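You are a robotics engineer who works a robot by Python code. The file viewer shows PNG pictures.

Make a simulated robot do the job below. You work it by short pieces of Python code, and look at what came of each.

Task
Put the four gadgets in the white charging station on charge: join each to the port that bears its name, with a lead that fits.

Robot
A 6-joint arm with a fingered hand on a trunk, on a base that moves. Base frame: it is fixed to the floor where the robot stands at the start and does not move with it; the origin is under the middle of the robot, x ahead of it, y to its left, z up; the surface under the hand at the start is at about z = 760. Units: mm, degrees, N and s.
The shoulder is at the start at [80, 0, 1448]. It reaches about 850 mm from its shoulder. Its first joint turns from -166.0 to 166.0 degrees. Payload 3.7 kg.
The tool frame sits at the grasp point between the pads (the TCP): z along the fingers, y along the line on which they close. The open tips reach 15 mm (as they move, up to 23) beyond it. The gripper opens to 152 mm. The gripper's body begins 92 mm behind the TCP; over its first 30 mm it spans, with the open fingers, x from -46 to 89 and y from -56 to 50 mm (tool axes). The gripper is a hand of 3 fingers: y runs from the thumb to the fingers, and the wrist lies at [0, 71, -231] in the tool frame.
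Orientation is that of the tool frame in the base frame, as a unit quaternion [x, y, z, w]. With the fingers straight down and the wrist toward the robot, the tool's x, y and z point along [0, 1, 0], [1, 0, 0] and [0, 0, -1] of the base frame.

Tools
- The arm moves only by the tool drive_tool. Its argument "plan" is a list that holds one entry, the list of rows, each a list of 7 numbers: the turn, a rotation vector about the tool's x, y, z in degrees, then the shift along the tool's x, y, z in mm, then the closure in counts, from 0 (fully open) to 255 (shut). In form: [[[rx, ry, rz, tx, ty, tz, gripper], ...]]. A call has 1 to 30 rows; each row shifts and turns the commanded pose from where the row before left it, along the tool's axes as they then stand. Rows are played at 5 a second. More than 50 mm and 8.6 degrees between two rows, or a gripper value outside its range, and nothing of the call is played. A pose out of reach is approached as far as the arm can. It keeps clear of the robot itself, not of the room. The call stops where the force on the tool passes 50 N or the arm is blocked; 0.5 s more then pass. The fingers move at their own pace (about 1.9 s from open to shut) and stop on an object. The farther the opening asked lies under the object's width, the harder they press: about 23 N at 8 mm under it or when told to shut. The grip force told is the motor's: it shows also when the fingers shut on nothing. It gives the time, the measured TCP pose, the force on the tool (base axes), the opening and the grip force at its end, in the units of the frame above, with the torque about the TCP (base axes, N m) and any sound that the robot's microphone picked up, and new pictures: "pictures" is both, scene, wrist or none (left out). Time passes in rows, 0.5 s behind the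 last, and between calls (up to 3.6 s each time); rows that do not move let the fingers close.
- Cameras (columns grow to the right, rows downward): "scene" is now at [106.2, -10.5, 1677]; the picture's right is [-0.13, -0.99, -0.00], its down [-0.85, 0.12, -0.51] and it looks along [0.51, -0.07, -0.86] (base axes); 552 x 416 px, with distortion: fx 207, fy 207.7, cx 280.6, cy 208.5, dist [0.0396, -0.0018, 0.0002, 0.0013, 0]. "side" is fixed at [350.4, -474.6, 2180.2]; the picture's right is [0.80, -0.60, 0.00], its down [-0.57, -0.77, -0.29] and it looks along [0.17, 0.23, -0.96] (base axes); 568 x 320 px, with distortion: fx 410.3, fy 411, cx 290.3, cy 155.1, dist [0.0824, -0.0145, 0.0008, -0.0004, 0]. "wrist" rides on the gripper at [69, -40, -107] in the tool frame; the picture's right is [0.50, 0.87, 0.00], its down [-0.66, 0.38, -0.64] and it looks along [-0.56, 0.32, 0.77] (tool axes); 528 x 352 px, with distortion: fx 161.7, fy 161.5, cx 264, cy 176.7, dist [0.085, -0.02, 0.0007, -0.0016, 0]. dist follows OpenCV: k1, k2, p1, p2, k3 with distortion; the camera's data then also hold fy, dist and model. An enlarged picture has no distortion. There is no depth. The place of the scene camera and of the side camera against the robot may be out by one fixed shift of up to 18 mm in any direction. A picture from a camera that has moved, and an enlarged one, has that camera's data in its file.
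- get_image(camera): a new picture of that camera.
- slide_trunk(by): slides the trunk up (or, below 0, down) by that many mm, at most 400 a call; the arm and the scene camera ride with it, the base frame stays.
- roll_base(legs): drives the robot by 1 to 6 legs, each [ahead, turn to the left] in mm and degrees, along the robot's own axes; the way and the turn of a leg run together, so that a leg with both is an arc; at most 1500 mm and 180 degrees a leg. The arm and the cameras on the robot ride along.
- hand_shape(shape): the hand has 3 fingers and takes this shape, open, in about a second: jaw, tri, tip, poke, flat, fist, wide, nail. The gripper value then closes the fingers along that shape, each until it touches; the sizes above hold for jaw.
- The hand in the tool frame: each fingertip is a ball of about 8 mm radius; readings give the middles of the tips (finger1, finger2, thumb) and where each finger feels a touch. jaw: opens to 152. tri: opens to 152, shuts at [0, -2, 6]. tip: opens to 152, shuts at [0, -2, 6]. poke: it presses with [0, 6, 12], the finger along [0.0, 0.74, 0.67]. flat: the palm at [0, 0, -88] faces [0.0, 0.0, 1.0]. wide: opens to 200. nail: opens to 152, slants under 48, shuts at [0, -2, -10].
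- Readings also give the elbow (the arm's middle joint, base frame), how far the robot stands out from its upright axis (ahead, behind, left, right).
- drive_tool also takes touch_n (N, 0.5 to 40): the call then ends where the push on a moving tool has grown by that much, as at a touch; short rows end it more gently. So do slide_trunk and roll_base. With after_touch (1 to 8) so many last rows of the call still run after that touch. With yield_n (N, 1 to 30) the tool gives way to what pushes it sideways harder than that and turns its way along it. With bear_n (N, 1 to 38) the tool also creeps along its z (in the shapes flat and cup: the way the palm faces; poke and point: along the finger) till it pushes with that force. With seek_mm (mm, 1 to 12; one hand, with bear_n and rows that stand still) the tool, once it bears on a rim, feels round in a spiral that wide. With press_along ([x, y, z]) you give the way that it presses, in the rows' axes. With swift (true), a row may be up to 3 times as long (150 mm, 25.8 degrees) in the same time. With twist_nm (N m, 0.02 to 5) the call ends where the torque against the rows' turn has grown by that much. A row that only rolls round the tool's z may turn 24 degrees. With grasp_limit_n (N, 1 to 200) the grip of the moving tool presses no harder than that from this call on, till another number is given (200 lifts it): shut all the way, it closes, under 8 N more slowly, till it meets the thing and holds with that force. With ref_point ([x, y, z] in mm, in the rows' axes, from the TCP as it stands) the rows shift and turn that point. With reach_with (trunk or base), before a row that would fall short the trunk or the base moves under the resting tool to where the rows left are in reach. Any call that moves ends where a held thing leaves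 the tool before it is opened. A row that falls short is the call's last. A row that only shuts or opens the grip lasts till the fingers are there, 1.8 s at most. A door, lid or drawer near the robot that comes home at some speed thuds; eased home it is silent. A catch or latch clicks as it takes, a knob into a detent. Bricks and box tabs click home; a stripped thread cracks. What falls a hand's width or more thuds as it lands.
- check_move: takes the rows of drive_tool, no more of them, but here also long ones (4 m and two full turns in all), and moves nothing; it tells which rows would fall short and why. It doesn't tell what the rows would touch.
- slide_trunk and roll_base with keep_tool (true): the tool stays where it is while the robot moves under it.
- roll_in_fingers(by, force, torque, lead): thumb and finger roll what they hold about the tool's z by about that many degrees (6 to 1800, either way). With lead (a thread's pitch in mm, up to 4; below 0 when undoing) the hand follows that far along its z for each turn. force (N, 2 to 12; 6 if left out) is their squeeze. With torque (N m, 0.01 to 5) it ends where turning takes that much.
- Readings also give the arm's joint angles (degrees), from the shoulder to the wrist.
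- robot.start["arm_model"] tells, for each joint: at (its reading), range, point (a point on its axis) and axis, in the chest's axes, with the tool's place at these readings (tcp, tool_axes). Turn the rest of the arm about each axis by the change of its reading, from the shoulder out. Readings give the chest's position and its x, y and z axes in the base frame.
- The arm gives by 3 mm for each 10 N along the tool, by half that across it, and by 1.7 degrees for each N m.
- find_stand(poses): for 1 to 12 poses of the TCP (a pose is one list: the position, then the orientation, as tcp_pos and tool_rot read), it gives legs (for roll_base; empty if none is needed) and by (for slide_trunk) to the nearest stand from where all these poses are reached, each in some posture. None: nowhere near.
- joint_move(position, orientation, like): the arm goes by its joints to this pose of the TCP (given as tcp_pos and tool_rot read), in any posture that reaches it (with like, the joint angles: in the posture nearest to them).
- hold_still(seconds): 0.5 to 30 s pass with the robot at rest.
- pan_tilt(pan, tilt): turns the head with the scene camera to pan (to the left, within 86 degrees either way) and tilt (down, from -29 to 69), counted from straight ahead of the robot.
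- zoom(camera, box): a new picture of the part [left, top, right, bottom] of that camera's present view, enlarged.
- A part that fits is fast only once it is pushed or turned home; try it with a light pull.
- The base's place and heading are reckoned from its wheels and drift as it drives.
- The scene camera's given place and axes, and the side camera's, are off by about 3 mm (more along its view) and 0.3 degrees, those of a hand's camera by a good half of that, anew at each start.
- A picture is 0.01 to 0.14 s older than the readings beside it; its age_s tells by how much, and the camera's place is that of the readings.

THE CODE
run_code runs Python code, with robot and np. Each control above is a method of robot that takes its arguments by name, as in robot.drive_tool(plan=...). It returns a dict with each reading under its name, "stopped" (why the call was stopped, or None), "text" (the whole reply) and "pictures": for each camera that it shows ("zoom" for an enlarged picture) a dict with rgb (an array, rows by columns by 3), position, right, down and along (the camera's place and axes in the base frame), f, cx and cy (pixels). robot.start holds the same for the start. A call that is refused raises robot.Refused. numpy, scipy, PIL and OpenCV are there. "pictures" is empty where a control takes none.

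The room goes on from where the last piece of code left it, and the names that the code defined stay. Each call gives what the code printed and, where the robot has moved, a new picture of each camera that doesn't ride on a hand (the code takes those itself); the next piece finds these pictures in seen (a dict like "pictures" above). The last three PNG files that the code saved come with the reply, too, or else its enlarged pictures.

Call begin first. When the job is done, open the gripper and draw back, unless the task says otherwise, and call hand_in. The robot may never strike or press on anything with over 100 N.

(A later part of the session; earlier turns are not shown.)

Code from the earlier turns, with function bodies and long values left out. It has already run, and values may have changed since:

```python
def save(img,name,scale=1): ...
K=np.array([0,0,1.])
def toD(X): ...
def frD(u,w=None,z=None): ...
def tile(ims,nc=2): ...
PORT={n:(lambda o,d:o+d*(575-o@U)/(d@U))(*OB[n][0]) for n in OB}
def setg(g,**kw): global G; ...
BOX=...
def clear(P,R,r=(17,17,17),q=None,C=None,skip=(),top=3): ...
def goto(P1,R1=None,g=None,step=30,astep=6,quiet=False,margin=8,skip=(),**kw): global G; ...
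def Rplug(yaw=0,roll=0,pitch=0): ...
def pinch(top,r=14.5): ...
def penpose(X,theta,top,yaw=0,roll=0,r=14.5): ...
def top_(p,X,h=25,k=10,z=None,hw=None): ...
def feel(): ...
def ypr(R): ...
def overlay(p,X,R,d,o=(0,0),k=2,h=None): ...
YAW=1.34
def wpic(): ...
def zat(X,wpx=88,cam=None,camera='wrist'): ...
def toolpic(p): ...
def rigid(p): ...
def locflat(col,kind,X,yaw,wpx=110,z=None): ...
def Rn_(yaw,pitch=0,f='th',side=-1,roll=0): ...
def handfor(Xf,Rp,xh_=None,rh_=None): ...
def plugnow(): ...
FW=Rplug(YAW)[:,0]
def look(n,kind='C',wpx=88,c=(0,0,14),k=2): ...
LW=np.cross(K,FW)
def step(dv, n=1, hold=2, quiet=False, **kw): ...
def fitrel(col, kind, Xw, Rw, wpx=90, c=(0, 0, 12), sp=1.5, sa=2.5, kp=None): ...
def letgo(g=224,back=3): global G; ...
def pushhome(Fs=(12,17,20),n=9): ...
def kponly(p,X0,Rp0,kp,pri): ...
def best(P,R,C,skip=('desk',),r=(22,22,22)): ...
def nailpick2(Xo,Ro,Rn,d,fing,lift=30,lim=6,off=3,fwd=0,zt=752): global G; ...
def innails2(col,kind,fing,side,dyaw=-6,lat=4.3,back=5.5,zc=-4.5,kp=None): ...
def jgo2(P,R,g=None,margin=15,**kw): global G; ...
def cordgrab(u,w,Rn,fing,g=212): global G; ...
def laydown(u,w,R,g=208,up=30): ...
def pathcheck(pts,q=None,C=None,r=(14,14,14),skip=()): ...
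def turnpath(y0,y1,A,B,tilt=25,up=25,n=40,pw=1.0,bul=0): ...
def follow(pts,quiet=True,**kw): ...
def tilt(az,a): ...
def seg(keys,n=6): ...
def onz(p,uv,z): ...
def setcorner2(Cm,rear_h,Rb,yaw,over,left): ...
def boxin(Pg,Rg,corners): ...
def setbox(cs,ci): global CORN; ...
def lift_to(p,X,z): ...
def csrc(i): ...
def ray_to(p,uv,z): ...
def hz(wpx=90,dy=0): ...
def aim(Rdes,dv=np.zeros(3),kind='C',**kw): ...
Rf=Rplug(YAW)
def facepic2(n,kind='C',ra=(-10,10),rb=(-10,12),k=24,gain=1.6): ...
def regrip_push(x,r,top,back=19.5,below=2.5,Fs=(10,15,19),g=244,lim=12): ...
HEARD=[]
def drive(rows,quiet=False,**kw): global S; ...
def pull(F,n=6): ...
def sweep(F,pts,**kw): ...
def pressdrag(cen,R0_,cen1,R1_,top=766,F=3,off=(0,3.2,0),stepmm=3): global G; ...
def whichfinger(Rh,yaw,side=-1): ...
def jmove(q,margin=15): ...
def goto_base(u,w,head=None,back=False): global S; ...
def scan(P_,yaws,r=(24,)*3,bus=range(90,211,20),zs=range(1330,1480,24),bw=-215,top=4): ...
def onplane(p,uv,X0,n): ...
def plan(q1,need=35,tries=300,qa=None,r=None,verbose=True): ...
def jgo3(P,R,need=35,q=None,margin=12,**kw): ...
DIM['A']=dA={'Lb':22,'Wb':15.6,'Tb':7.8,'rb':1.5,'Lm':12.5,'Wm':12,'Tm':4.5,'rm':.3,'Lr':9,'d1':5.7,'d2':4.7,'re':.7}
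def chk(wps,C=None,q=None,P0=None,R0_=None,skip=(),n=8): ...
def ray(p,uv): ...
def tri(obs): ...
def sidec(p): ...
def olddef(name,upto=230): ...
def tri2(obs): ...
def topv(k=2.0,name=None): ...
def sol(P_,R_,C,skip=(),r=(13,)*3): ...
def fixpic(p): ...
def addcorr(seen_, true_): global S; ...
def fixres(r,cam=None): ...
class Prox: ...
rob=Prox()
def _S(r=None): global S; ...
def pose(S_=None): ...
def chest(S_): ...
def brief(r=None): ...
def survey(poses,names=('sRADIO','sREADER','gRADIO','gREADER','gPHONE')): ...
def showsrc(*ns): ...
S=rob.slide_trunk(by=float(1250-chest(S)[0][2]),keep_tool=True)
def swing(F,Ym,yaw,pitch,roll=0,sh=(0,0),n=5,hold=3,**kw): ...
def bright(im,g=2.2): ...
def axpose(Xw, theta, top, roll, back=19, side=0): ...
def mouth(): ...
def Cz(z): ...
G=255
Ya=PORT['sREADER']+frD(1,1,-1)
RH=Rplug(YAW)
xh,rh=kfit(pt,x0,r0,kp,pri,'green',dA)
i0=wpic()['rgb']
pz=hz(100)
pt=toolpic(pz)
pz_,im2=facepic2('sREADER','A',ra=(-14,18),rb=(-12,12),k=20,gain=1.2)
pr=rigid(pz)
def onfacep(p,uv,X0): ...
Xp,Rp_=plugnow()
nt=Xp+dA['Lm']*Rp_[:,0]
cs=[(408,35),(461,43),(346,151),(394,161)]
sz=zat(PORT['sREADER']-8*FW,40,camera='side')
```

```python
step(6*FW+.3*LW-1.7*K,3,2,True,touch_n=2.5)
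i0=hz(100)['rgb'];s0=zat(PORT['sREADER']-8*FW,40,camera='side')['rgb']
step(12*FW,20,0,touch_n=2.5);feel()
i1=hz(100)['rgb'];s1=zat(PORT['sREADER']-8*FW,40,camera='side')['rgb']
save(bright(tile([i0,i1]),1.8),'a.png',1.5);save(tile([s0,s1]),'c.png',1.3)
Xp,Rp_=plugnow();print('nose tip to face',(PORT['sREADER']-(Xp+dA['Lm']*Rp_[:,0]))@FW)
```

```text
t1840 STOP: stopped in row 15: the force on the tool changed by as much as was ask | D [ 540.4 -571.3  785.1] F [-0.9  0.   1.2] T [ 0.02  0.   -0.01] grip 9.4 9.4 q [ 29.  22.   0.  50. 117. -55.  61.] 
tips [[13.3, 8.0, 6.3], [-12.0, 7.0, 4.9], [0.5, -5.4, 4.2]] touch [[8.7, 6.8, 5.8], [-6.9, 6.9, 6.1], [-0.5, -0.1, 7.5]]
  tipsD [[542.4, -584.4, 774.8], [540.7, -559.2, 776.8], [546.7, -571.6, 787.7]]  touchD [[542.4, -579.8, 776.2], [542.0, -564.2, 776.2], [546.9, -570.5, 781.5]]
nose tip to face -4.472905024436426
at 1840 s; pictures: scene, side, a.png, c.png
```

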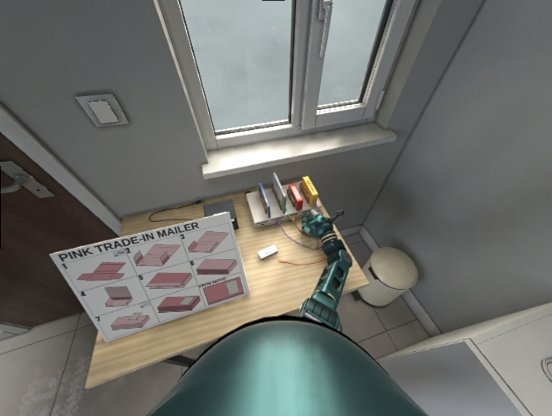

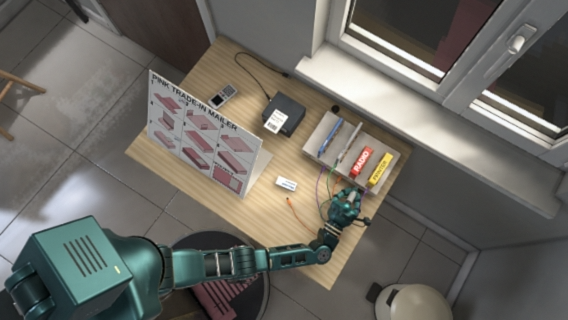

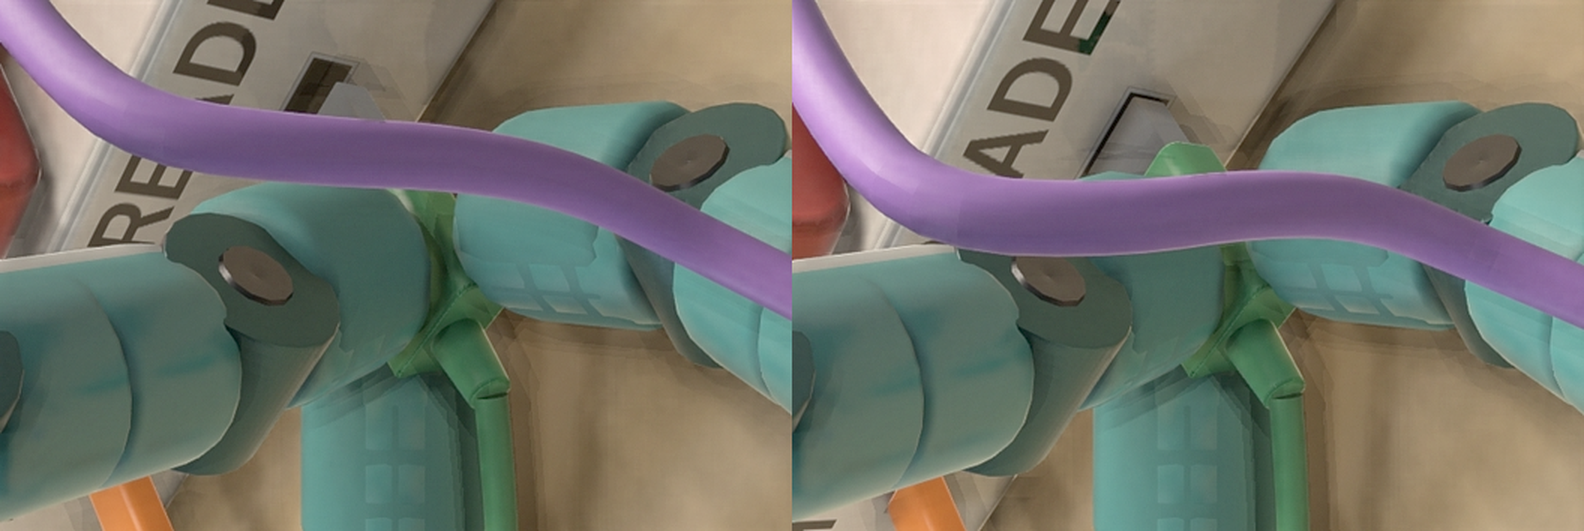

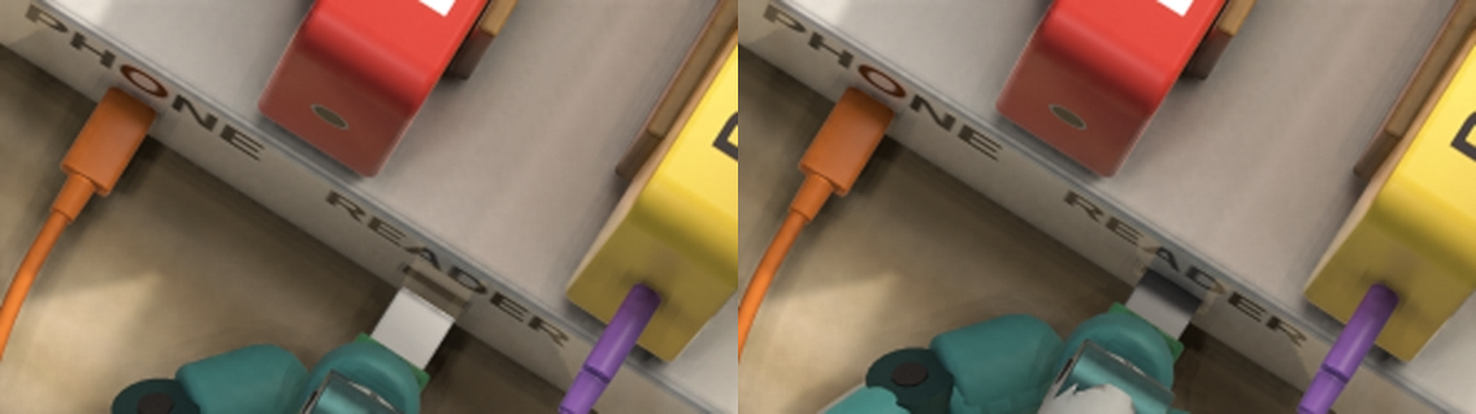

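```python
nh=len(HEARD);ims=[];ss=[]
def both():
    ims.append(bright(hz(100)['rgb'],1.8));ss.append(zat(PORT['sREADER']-8*FW,40,camera='side')['rgb'])
sweep(8,[(0,0)]*7,grasp_limit_n=12);both()
if len(HEARD)==nh: sweep(13,[(0,0)]*7);both()
feel();save(tile(ims),'a.png',1.5);save(tile(ss),'c.png',1.3)
```

```text
t1842  | D [ 543.9 -571.8  785.4] F [-7.   0.8  0.8] T [-0.03 -0.02 -0.02] grip 8.9 12.2 q [ 29.  23.   0.  49. 117. -55.  60.] mean F [-5.4  0.1  0.5]
moved [ 3.6 -0.5  0.3]
t1844  | D [ 546.4 -572.9  786.5] F [-12.4   1.1   0.8] T [-0.02  0.04 -0.02] grip 9.1 12.1 q [ 29.  24.   0.  48. 118. -55.  60.] mean F [-10.9   0.2   1.2]
moved [ 2.4 -1.2  1.1]
tips [[13.3, 8.0, 6.3], [-12.3, 6.8, 5.0], [0.0, -4.0, 2.9]] touch [[8.6, 8.3, 6.0], [-7.3, 6.7, 5.8], [0.2, 0.6, 6.5]]
  tipsD [[548.4, -585.9, 776.2], [546.9, -560.4, 778.4], [550.9, -572.8, 788.5]]  touchD [[547.8, -581.2, 776.1], [547.9, -565.4, 778.0], [551.8, -572.8, 782.8]]
at 1844 s; pictures: scene, side, a.png, c.png
```

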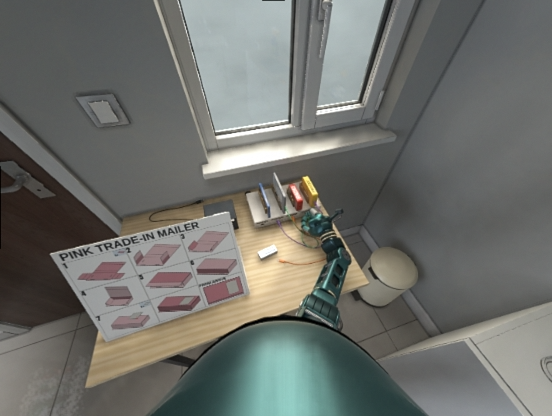

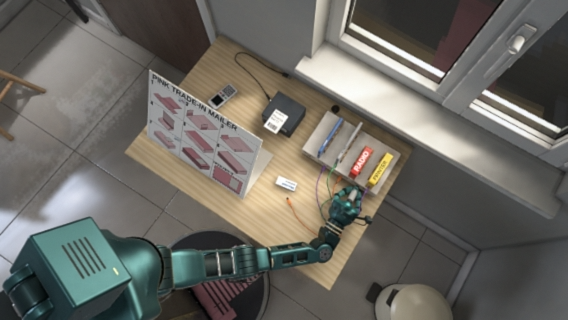

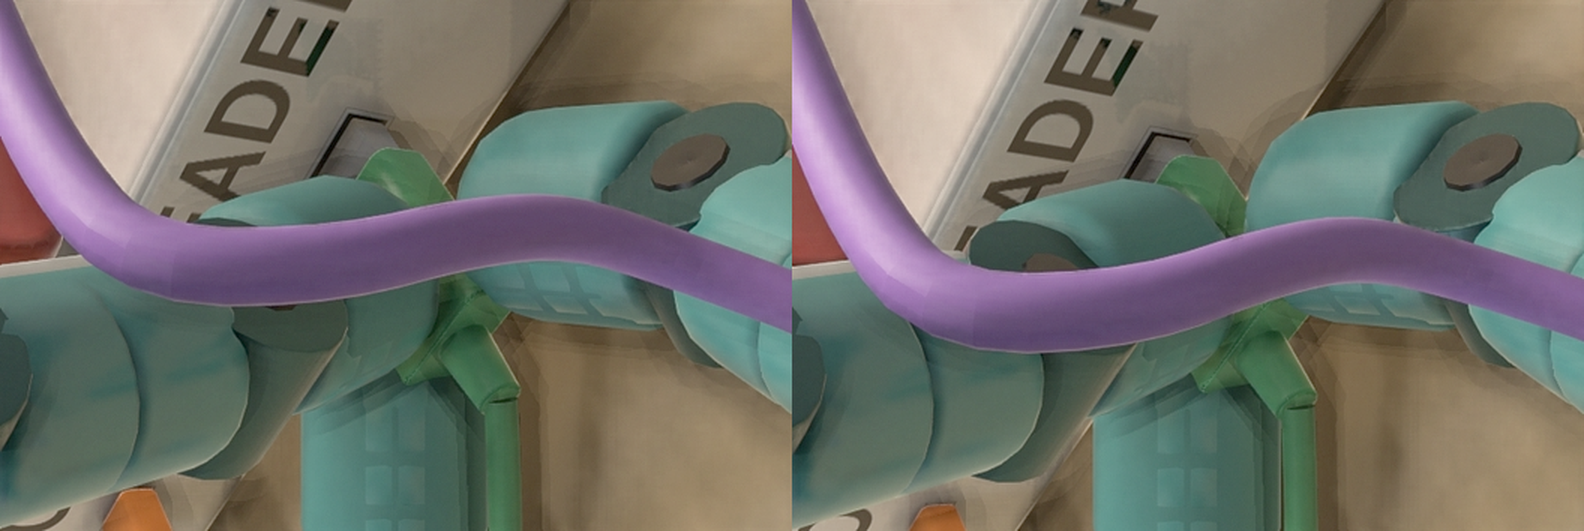

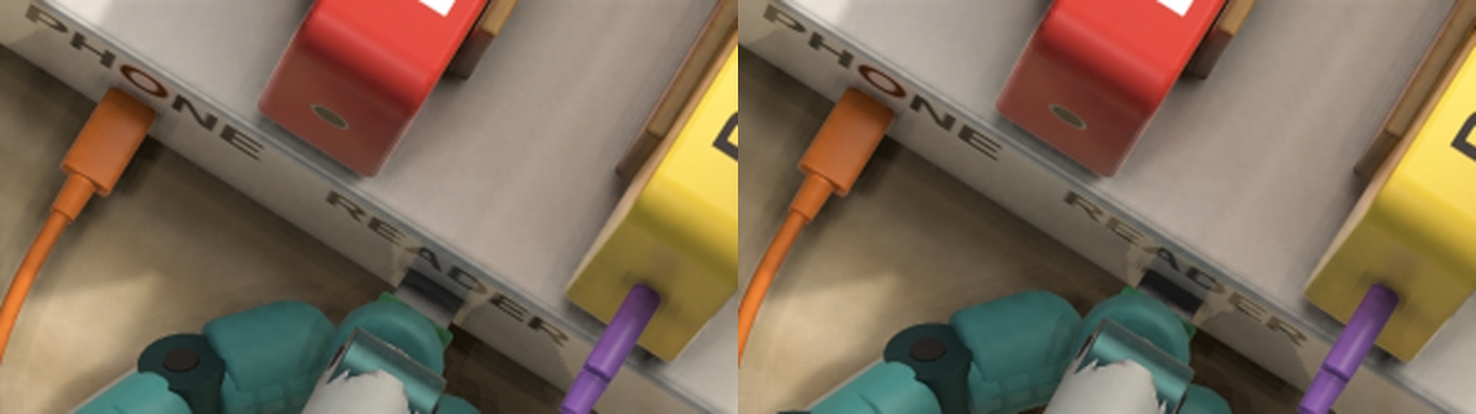

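```python
ims=[];ss=[]
sweep(17,[(0,0),(0,-.3),(0,-.6),(0,-.8),(0,-.8),(0,-.8),(0,-.8),(0,-.8)],grasp_limit_n=14);both();feel()
if len(HEARD)==nh and abs(toD(S['mean force'])[2])<3.5: sweep(21,[(0,0),(0,-.3),(0,-.5),(0,-.5),(0,-.5),(0,-.5),(0,-.5)]);both();feel()
save(tile(ims),'a.png',1.5);save(tile(ss),'c.png',1.3)
```

```text
t1846  | D [ 548.9 -572.6  785.1] F [-15.8   0.3   3.5] T [ 0.01  0.09 -0.03] grip 10.6 14.1 q [ 28.  24.   0.  46. 118. -55.  59.] mean F [-15.5   0.1   3.6]
moved [ 2.5  0.3 -1.4]
tips [[14.3, 8.0, 4.7], [-12.3, 6.8, 5.0], [0.1, -1.9, 1.4]] touch [[7.9, 7.9, 5.2], [-7.0, 6.9, 4.3], [0.8, 1.6, 5.0]]
  tipsD [[549.5, -586.7, 775.5], [549.4, -560.1, 777.0], [551.0, -572.6, 786.1]]  touchD [[549.8, -580.3, 775.5], [548.9, -565.4, 777.1], [552.5, -573.2, 781.2]]
at 1847 s; pictures: scene, side, a.png, c.png
```

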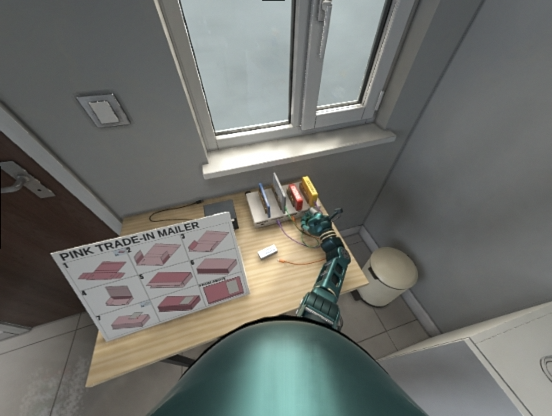

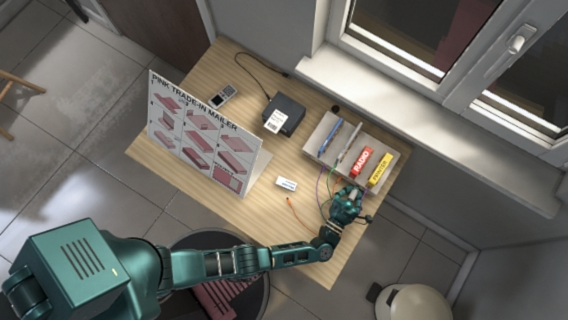

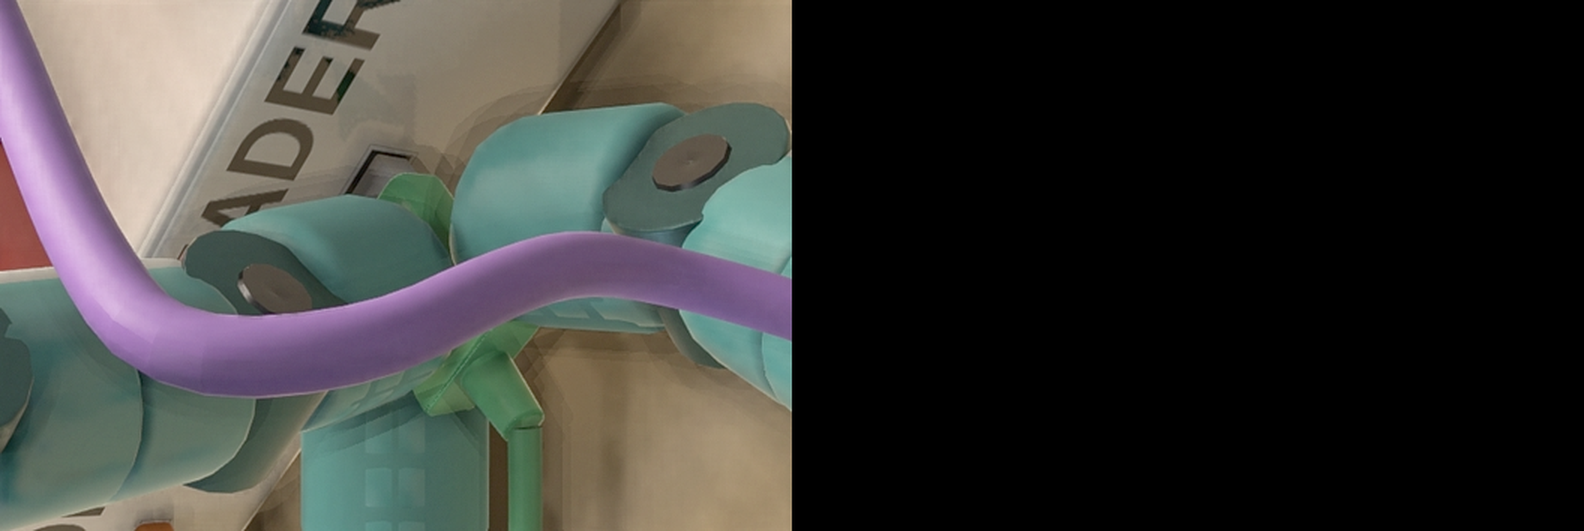

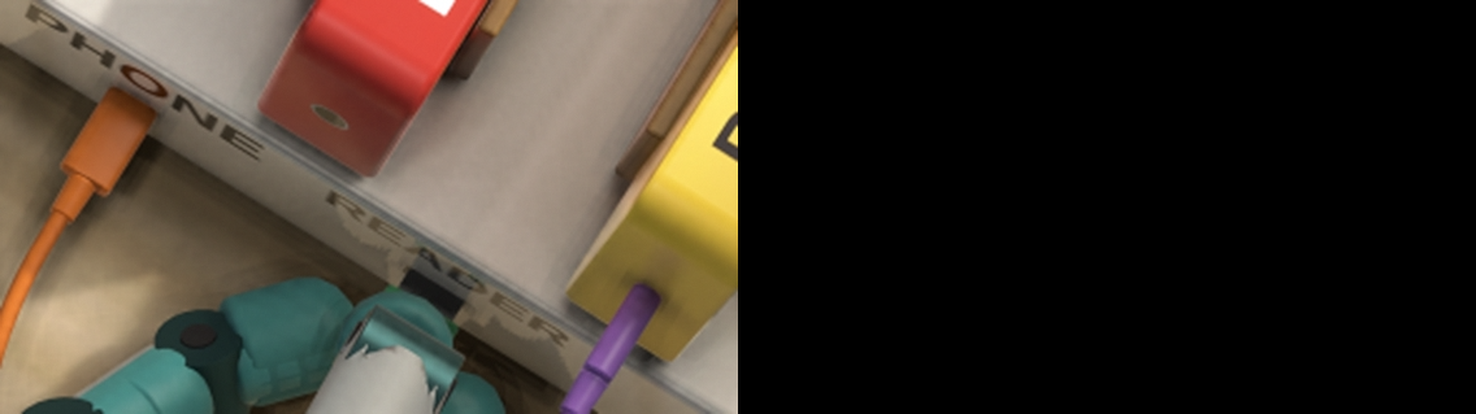

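```python
letgo(216,4)
step(-7*FW+2*K,3,2,True)
P,R=pose()
x,r,pt,im=fitrel('green','A',Ya-4*FW,RH,wpx=100,sp=1.5,sa=3);save(bright(im,1.8),'a.png')
print('pinch in plug frame',r.T@(pinch('th',11)-x),'ypr',ypr(R@r),'front',toD(P+R@x))
save(zat(PORT['sREADER']-12*FW,40,camera='side')['rgb'],'c.png',2)
```

```text
F [ 0.5 -1.9  2.1]
t1852  | D [ 543.5 -570.   784.6] F [ 0.4 -0.   0.1] T [ 0.03 -0.03 -0.01] grip 23.2 0.2 q [ 29.  23.   0.  50. 117. -55.  61.] mean F [-0.   0.1  0.2]
tips [[18.1, 10.5, 6.5], [-18.6, 10.3, 6.6], [0.1, -20.6, 5.4]] touch None
  tipsD [[544.7, -587.8, 771.9], [543.5, -551.2, 772.7], [558.4, -569.8, 799.9]]  touchD []
pinch in plug frame [-27.87  -1.54   0.15] ypr [-0.45 -1.46 -2.95] front [ 566.07 -569.62  778.42]
at 1853 s; pictures: scene, side, a.png, c.png
```

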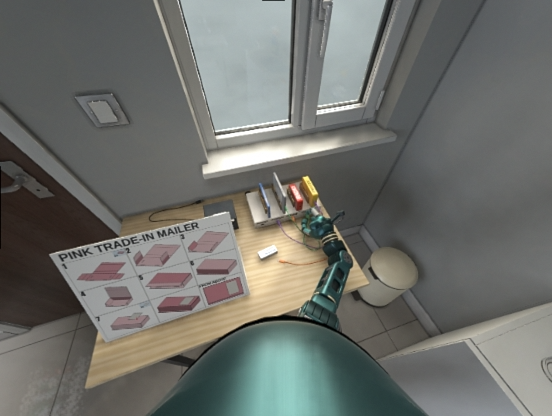

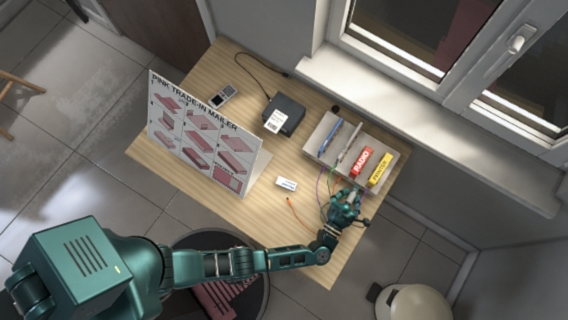

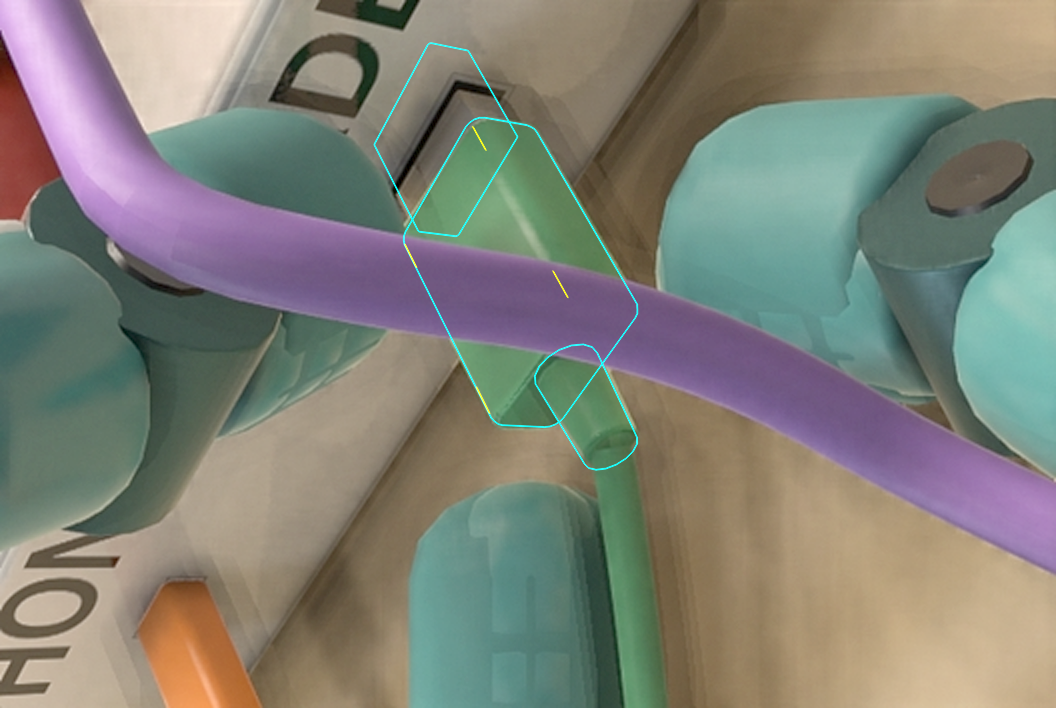

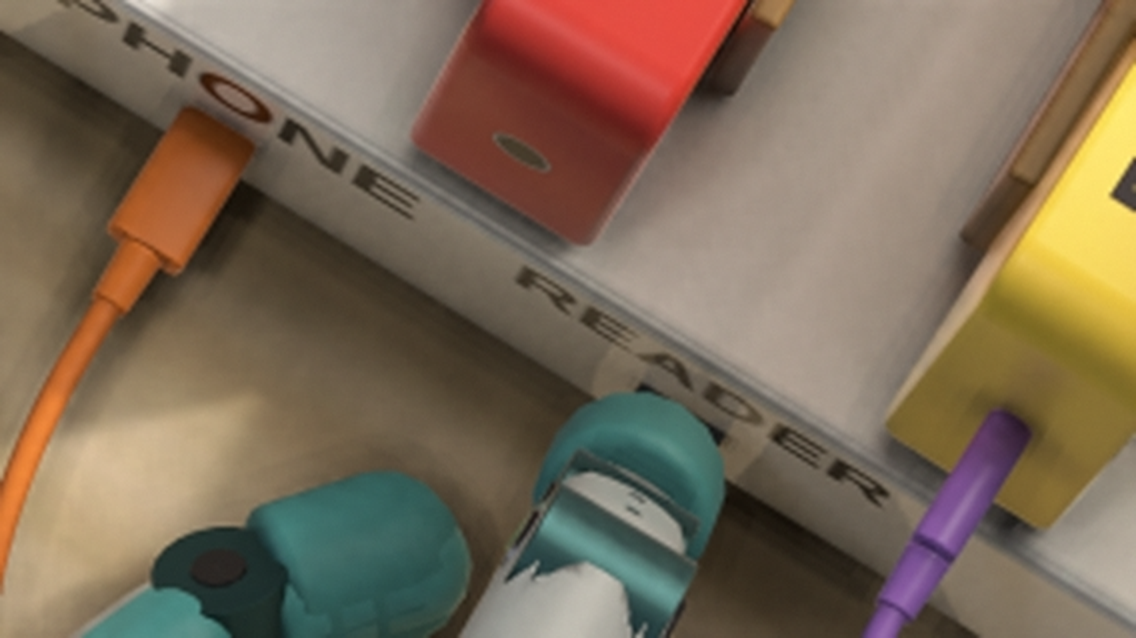

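```python
step(-2*FW+1.2*LW,2,1,True)
setg(243);drive([[0,0,0,0,0,0,G]]*4);feel()
ims=[];ss=[];both()
step(6*FW,10,0,touch_n=2.5);feel()
sweep(10,[(0,0)]*6);both();feel()
save(tile(ims),'a.png',1.5);save(tile(ss),'c.png',1.3)
```

```text
t1856  | D [ 534.7 -570.9  787.4] F [-2.8 -0.8  0.3] T [ 0.01 -0.03  0.  ] grip 6.3 0.1 q [ 30.  21.   0.  53. 115. -55.  63.] mean F [-1.7 -0.4  0.3]
tips [[10.1, 6.8, 7.2], [-9.9, 5.4, 6.4], [-0.6, -11.9, 5.6]] touch [[8.1, 2.6, 11.8], None, None]
  tipsD [[538.0, -580.7, 777.8], [537.3, -560.8, 779.7], [545.4, -570.0, 795.0]]  touchD [[544.0, -578.5, 779.2], None, None]
t1857 STOP: stopped in row 5: the force on the tool changed by as much as was aske | D [ 535.2 -570.8  787.2] F [-1.4 -0.3  0.7] T [ 0.    0.04 -0.01] grip 7.6 0.1 q [ 30.  21.   0.  53. 116. -55.  63.] 
tips [[10.4, 5.5, 5.2], [-9.9, 5.4, 6.4], [-0.6, -11.9, 5.6]] touch [[7.5, 3.5, 12.4], [-3.6, 5.0, 7.9], None]
  tipsD [[537.4, -581.0, 779.7], [537.7, -560.6, 779.5], [545.9, -569.9, 794.8]]  touchD [[544.6, -577.7, 777.9], [539.5, -566.9, 779.0], None]
t1859  | D [ 534.5 -571.2  786.3] F [-10.2  -1.1   0.2] T [ 0.04  0.13 -0.03] grip 7.0 0.0 q [ 30.  21.   0.  53. 116. -54.  63.] mean F [-7.7 -1.2  0. ]
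moved [-0.7 -0.5 -0.9]
tips [[10.0, 6.3, 6.0], [-9.9, 5.4, 6.4], [-0.6, -11.9, 5.6]] touch [[8.8, 3.2, 11.0], [-6.4, 3.0, 10.7], None]
  tipsD [[536.9, -581.0, 777.7], [537.0, -561.1, 778.6], [545.3, -570.4, 793.8]]  touchD [[542.7, -579.6, 777.9], [542.1, -564.4, 778.5], None]
at 1859 s; pictures: scene, side, a.png, c.png
```

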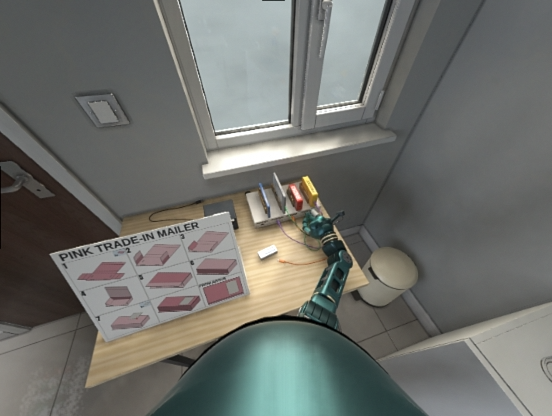

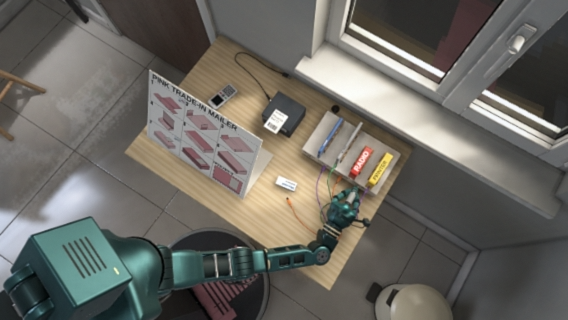

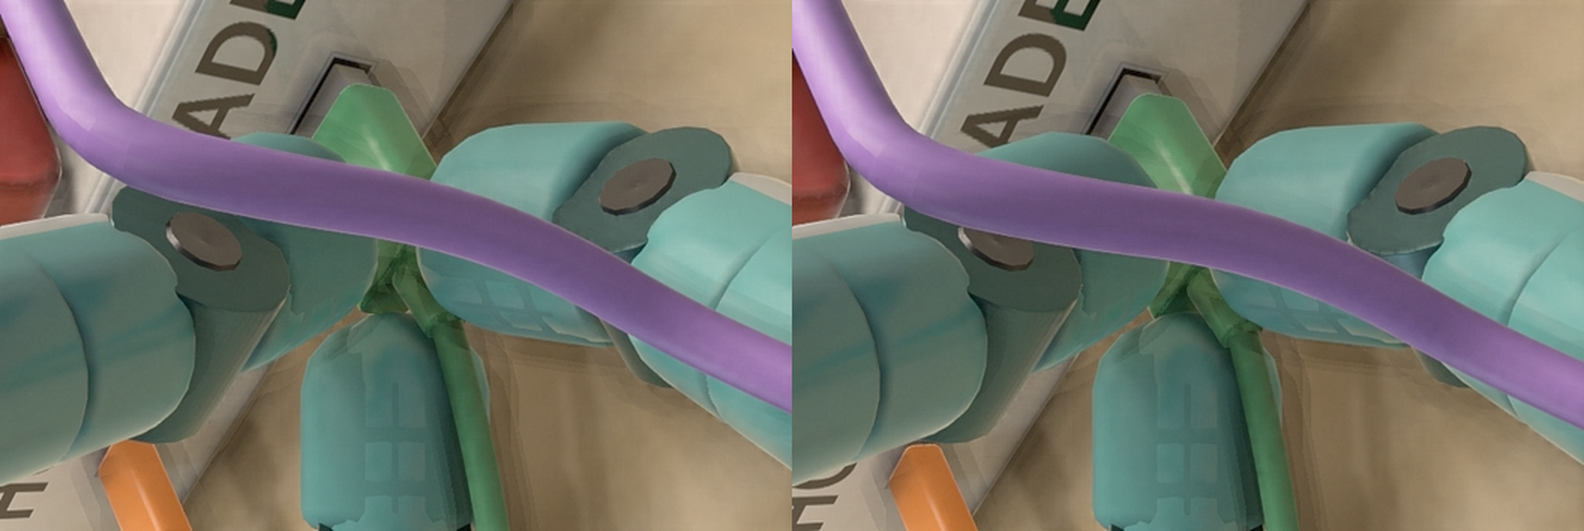

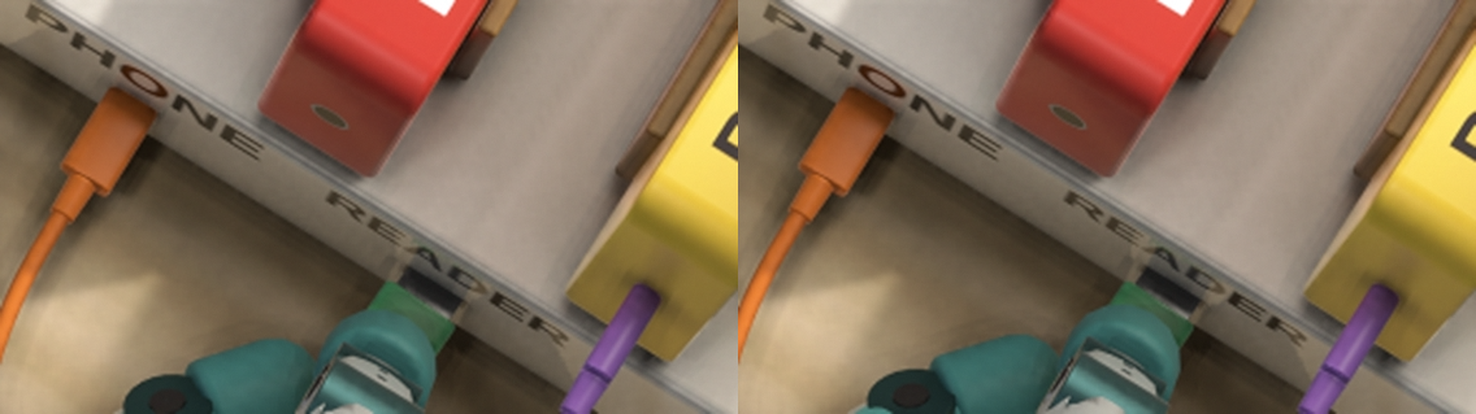

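```python
ims=[];ss=[]
for F in (16,20,24):
    sweep(F,[(0,0),(-.2,0),(-.3,0)]+[(-.3,0)]*4);both();feel()
    Fl=toD(S['mean force'])
    if len(HEARD)>nh or np.hypot(Fl[1],Fl[2])>3.5: break
save(tile(ims),'a.png',1.4);save(tile(ss),'c.png',1.2)
```

```text
*** HEARD snap at 1861.2
t1861  | D [ 540.9 -572.4  786.9] F [-12.9  -0.3   1.6] T [-0.01  0.08  0.  ] grip 7.1 0.1 q [ 29.  22.   0.  51. 116. -54.  62.] mean F [-11.9  -1.   -0.1]
    {'heard': 'snap'}
moved [ 6.4 -1.3  0.6]
tips [[10.0, 6.3, 6.0], [-9.9, 5.4, 6.4], [-0.6, -11.9, 5.6]] touch [[7.8, 2.9, 11.2], [-8.0, 2.9, 11.1], None]
  tipsD [[543.3, -582.2, 778.2], [543.4, -562.3, 779.2], [551.7, -571.6, 794.4]]  touchD [[549.4, -579.8, 778.6], [548.8, -564.0, 779.0], None]
at 1861 s; pictures: scene, side, a.png, c.png
```

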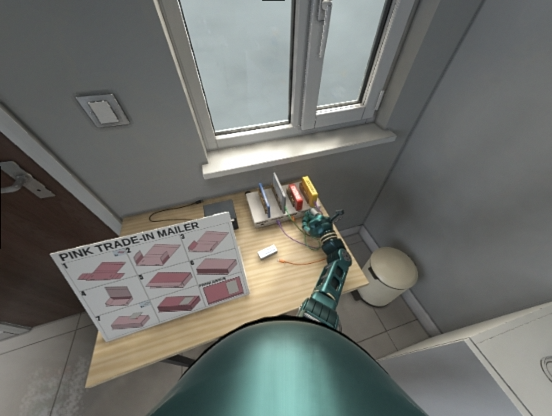

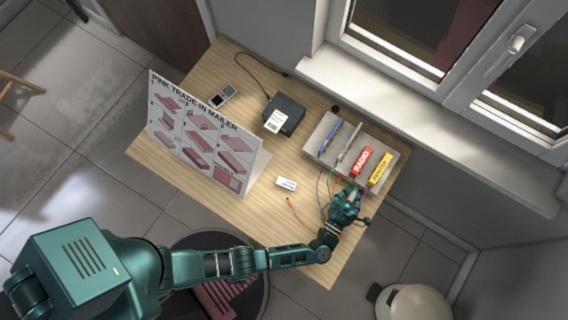

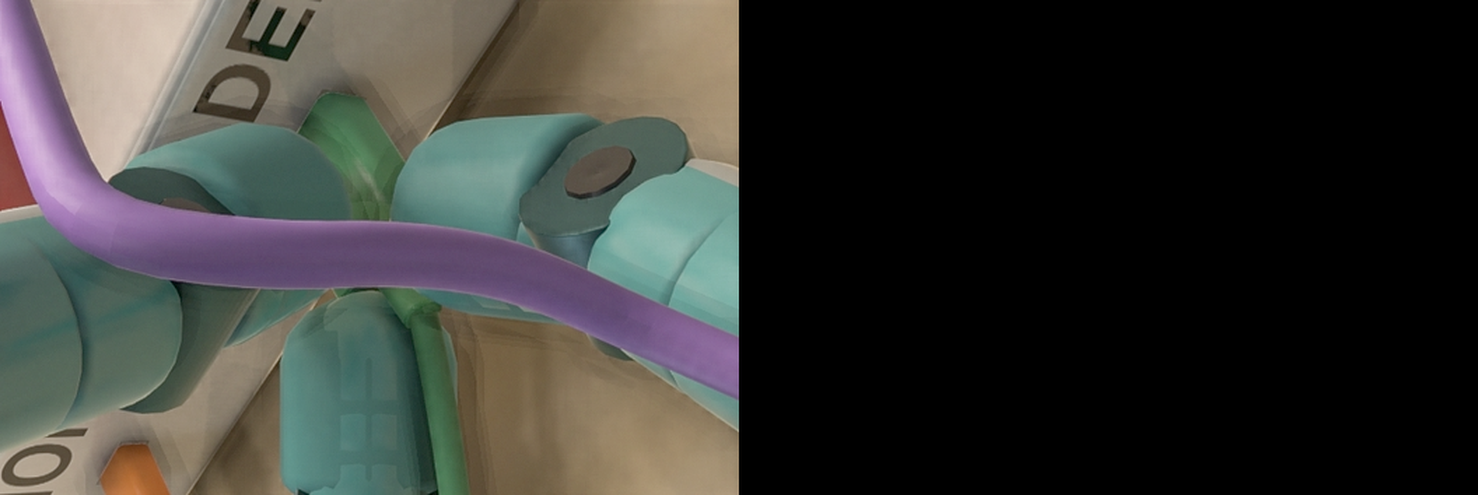

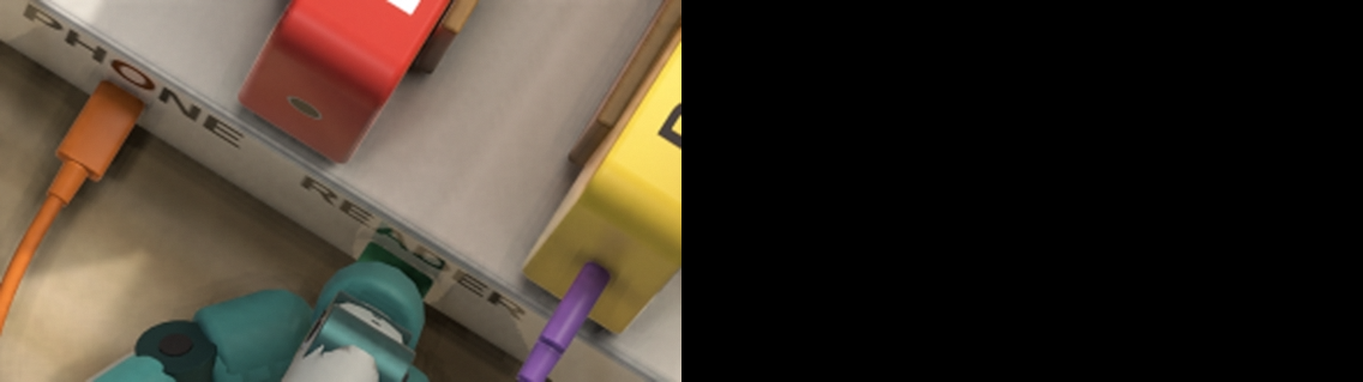

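```python
step(-7*FW,3,1,True)
setg(226)
step(-6*FW+8*K,3,0,True,touch_n=2.5)
step(-4*FW+8*K+8*LW,3,0,True,touch_n=2.5)
step(12*LW+6*K,3,1,touch_n=2.5)
i0=wpic()['rgb']
step(35*K-4*FW,7,1,touch_n=2.5)
save(tile([i0,wpic()['rgb']]),'b.png',1.5)
```

```text
t1866  | D [ 529.1 -551.8  810.5] F [-0.1 -0.1 -0.2] T [ 0.01  0.03 -0.03] grip 17.0 0.0 q [ 28.  15.   0.  67. 110. -50.  72.] 
t1868  | D [ 525.6 -550.7  843.7] F [-0.4  0.7 -1. ] T [-0.02 -0.02  0.01] grip 17.1 0.0 q [ 29.  13.   0.  78. 103. -48.  83.]
at 1868 s; pictures: scene, side, b.png
```

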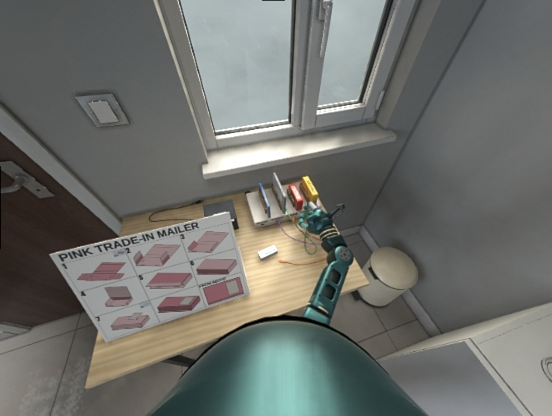

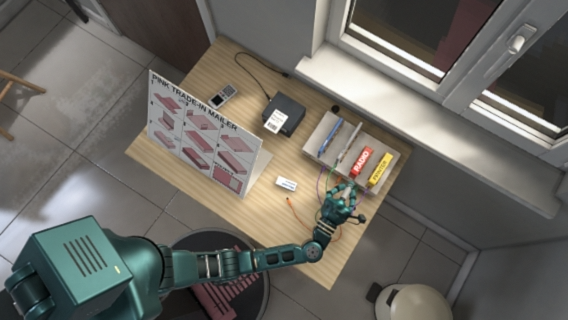

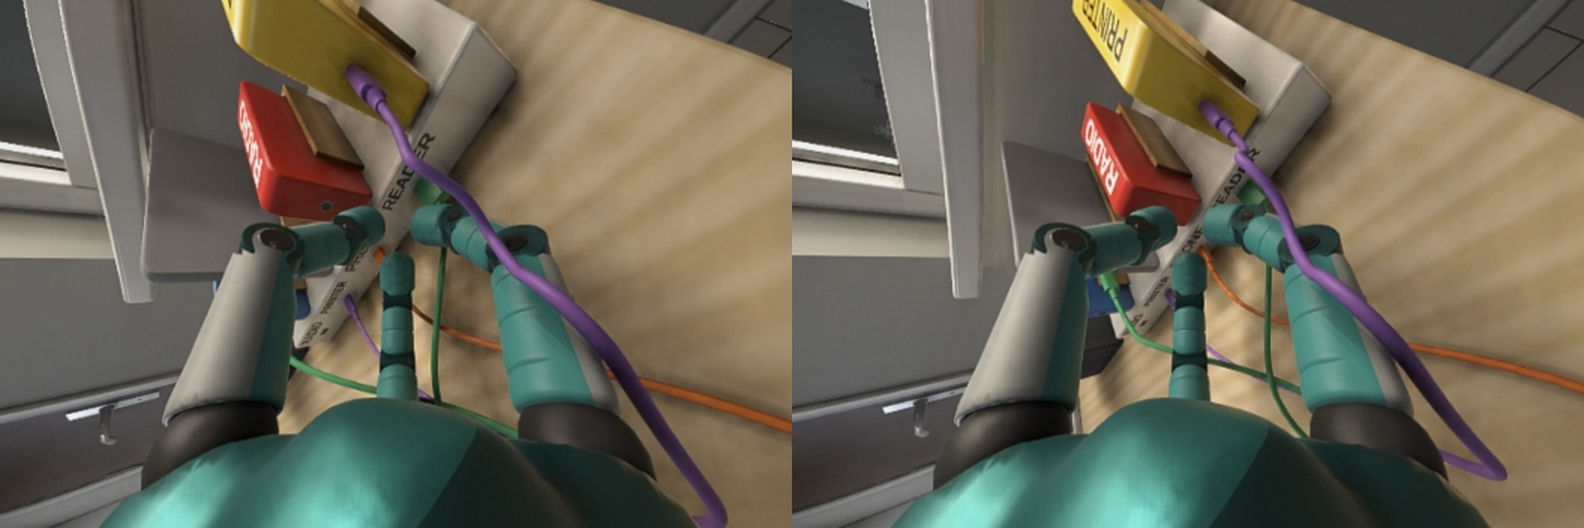

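```python
P,R=pose()
R1=Rplug(YAW,22)@Rplug(YAW).T@R
goto(P+20*LW+4*K,R1,step=4,astep=4,touch_n=2.5,quiet=True)
i0=wpic()['rgb']
step(18*LW+12*K,5,1,touch_n=2.5)
save(tile([i0,wpic()['rgb']]),'b.png',1.5)
```

```text
t1871  | D [ 523.9 -512.3  861. ] F [-0.1  0.8  0.3] T [0.02 0.02 0.01] grip 17.0 0.1 q [ 27.  11.   0.  84.  99. -41. 110.]
at 1871 s; pictures: scene, side, b.png
```

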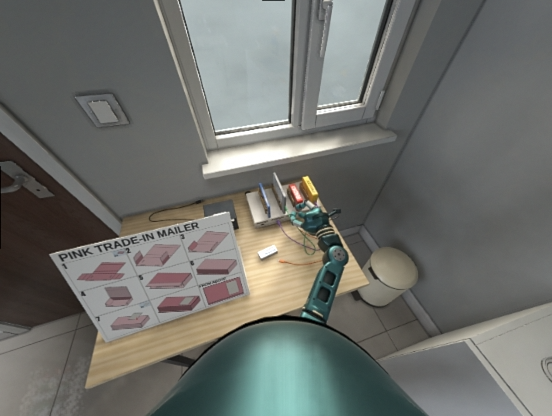

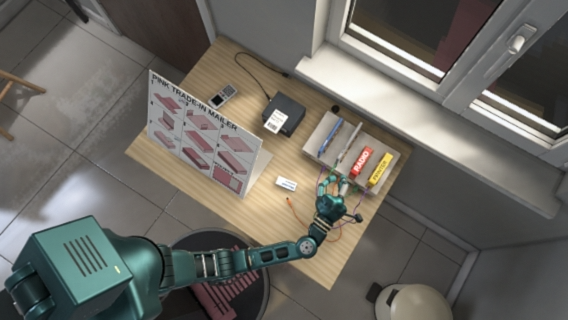

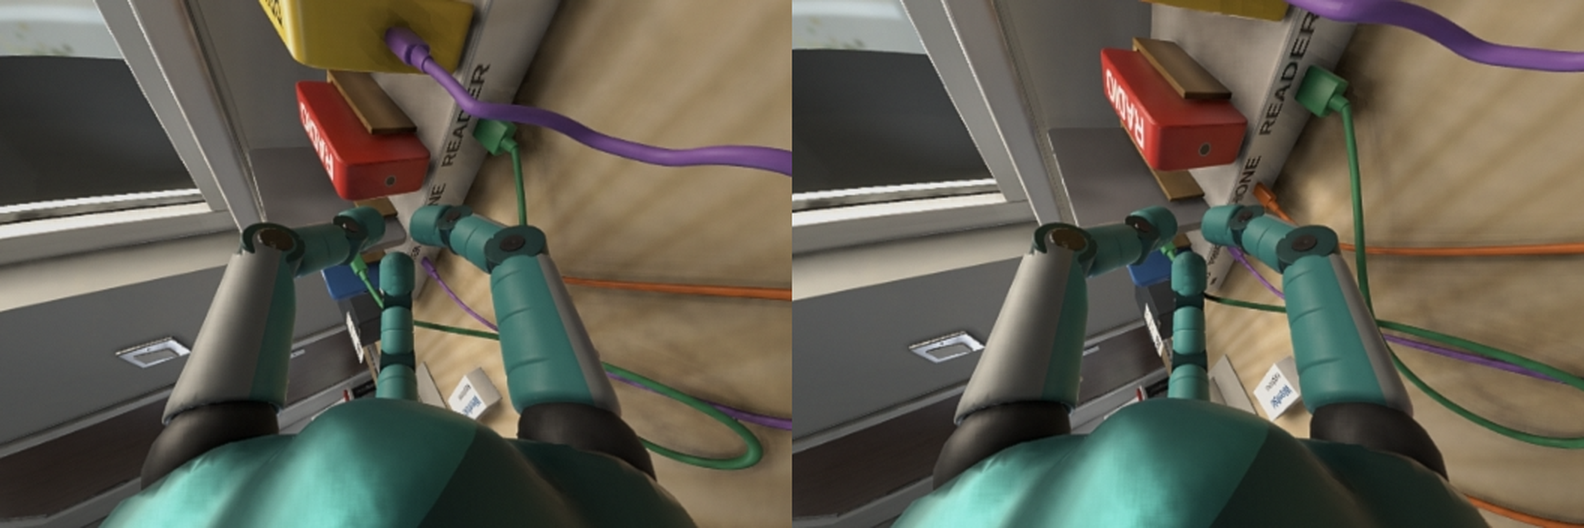

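```python
BOX['g2']=([535,-581,774],[571,-563,784])
step(30*K-15*FW,4,0,True)
w1=penpose(frD(440,-470,900),50,'th',15,r=20)
chk([w1]);goto(*w1,step=20,quiet=True)
S=rob.slide_trunk(by=float(1372-chest(S)[0][2]),keep_tool=True);brief()
w2=(frD(385,-440,880),Rn_(111));chk([w2]);goto(*w2,step=20,quiet=True)
print(clear(*pose(),(84,84,84)))
S=rob.hand_shape(shape='nail');G=0;setg(208,grasp_limit_n=200)
goto(frD(388,-412,806),Rn_(111),step=15)
pz=rigid(zat(frD(388,-410,763),110))
Xo,Ro,im=locflat('orange','C',frD(396,-402,763),57)
save(im,'a.png');pw=rigid(zat(frD(435,-380,779),170));save(top_(pw,frD(425,-385,779),45,8),'b.png');topv(2,'c.png')
```

```text
[ 442. -470.  912.] [ 33   4   0 114  77 -68 120] m 33 jump 3 (45.1, 'g1', 'f2')
t1876  | D [ 440.8 -471.6  910. ] F [-0.6  0.  -0.8] T [ 0.01 -0.01 -0.01] grip 16.7 0.1 q [ 33.   2.   0.  90.  90. -65.  92.] 
[ 385. -440.  880.] [ 14   9   0 105  30 -86 134] m 29 jump 9 (96.1, 'ear', 'th')
[(89.0, 'ear', 'th'), (93.9, 'g1', 'th'), (94.6, 'phone', 'th')]
t1884  | D [ 389.4 -413.3  805.8] F [-0.5  0.5  0. ] T [0.01 0.02 0.03] grip 27.9 0.1 q [ 10.   5.   0.  93.  30. -71. 129.] 
fit D [ 398.3 -396.7  763.2] ypr [60.9 -0.1  0.1] n [150] cost 9.3 sd [0.28 0.26 0.3  0.5  0.7  0.97] {} off mm [[0.0, 0.0]]
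at 1884 s; pictures: scene, side, a.png, b.png, c.png
```

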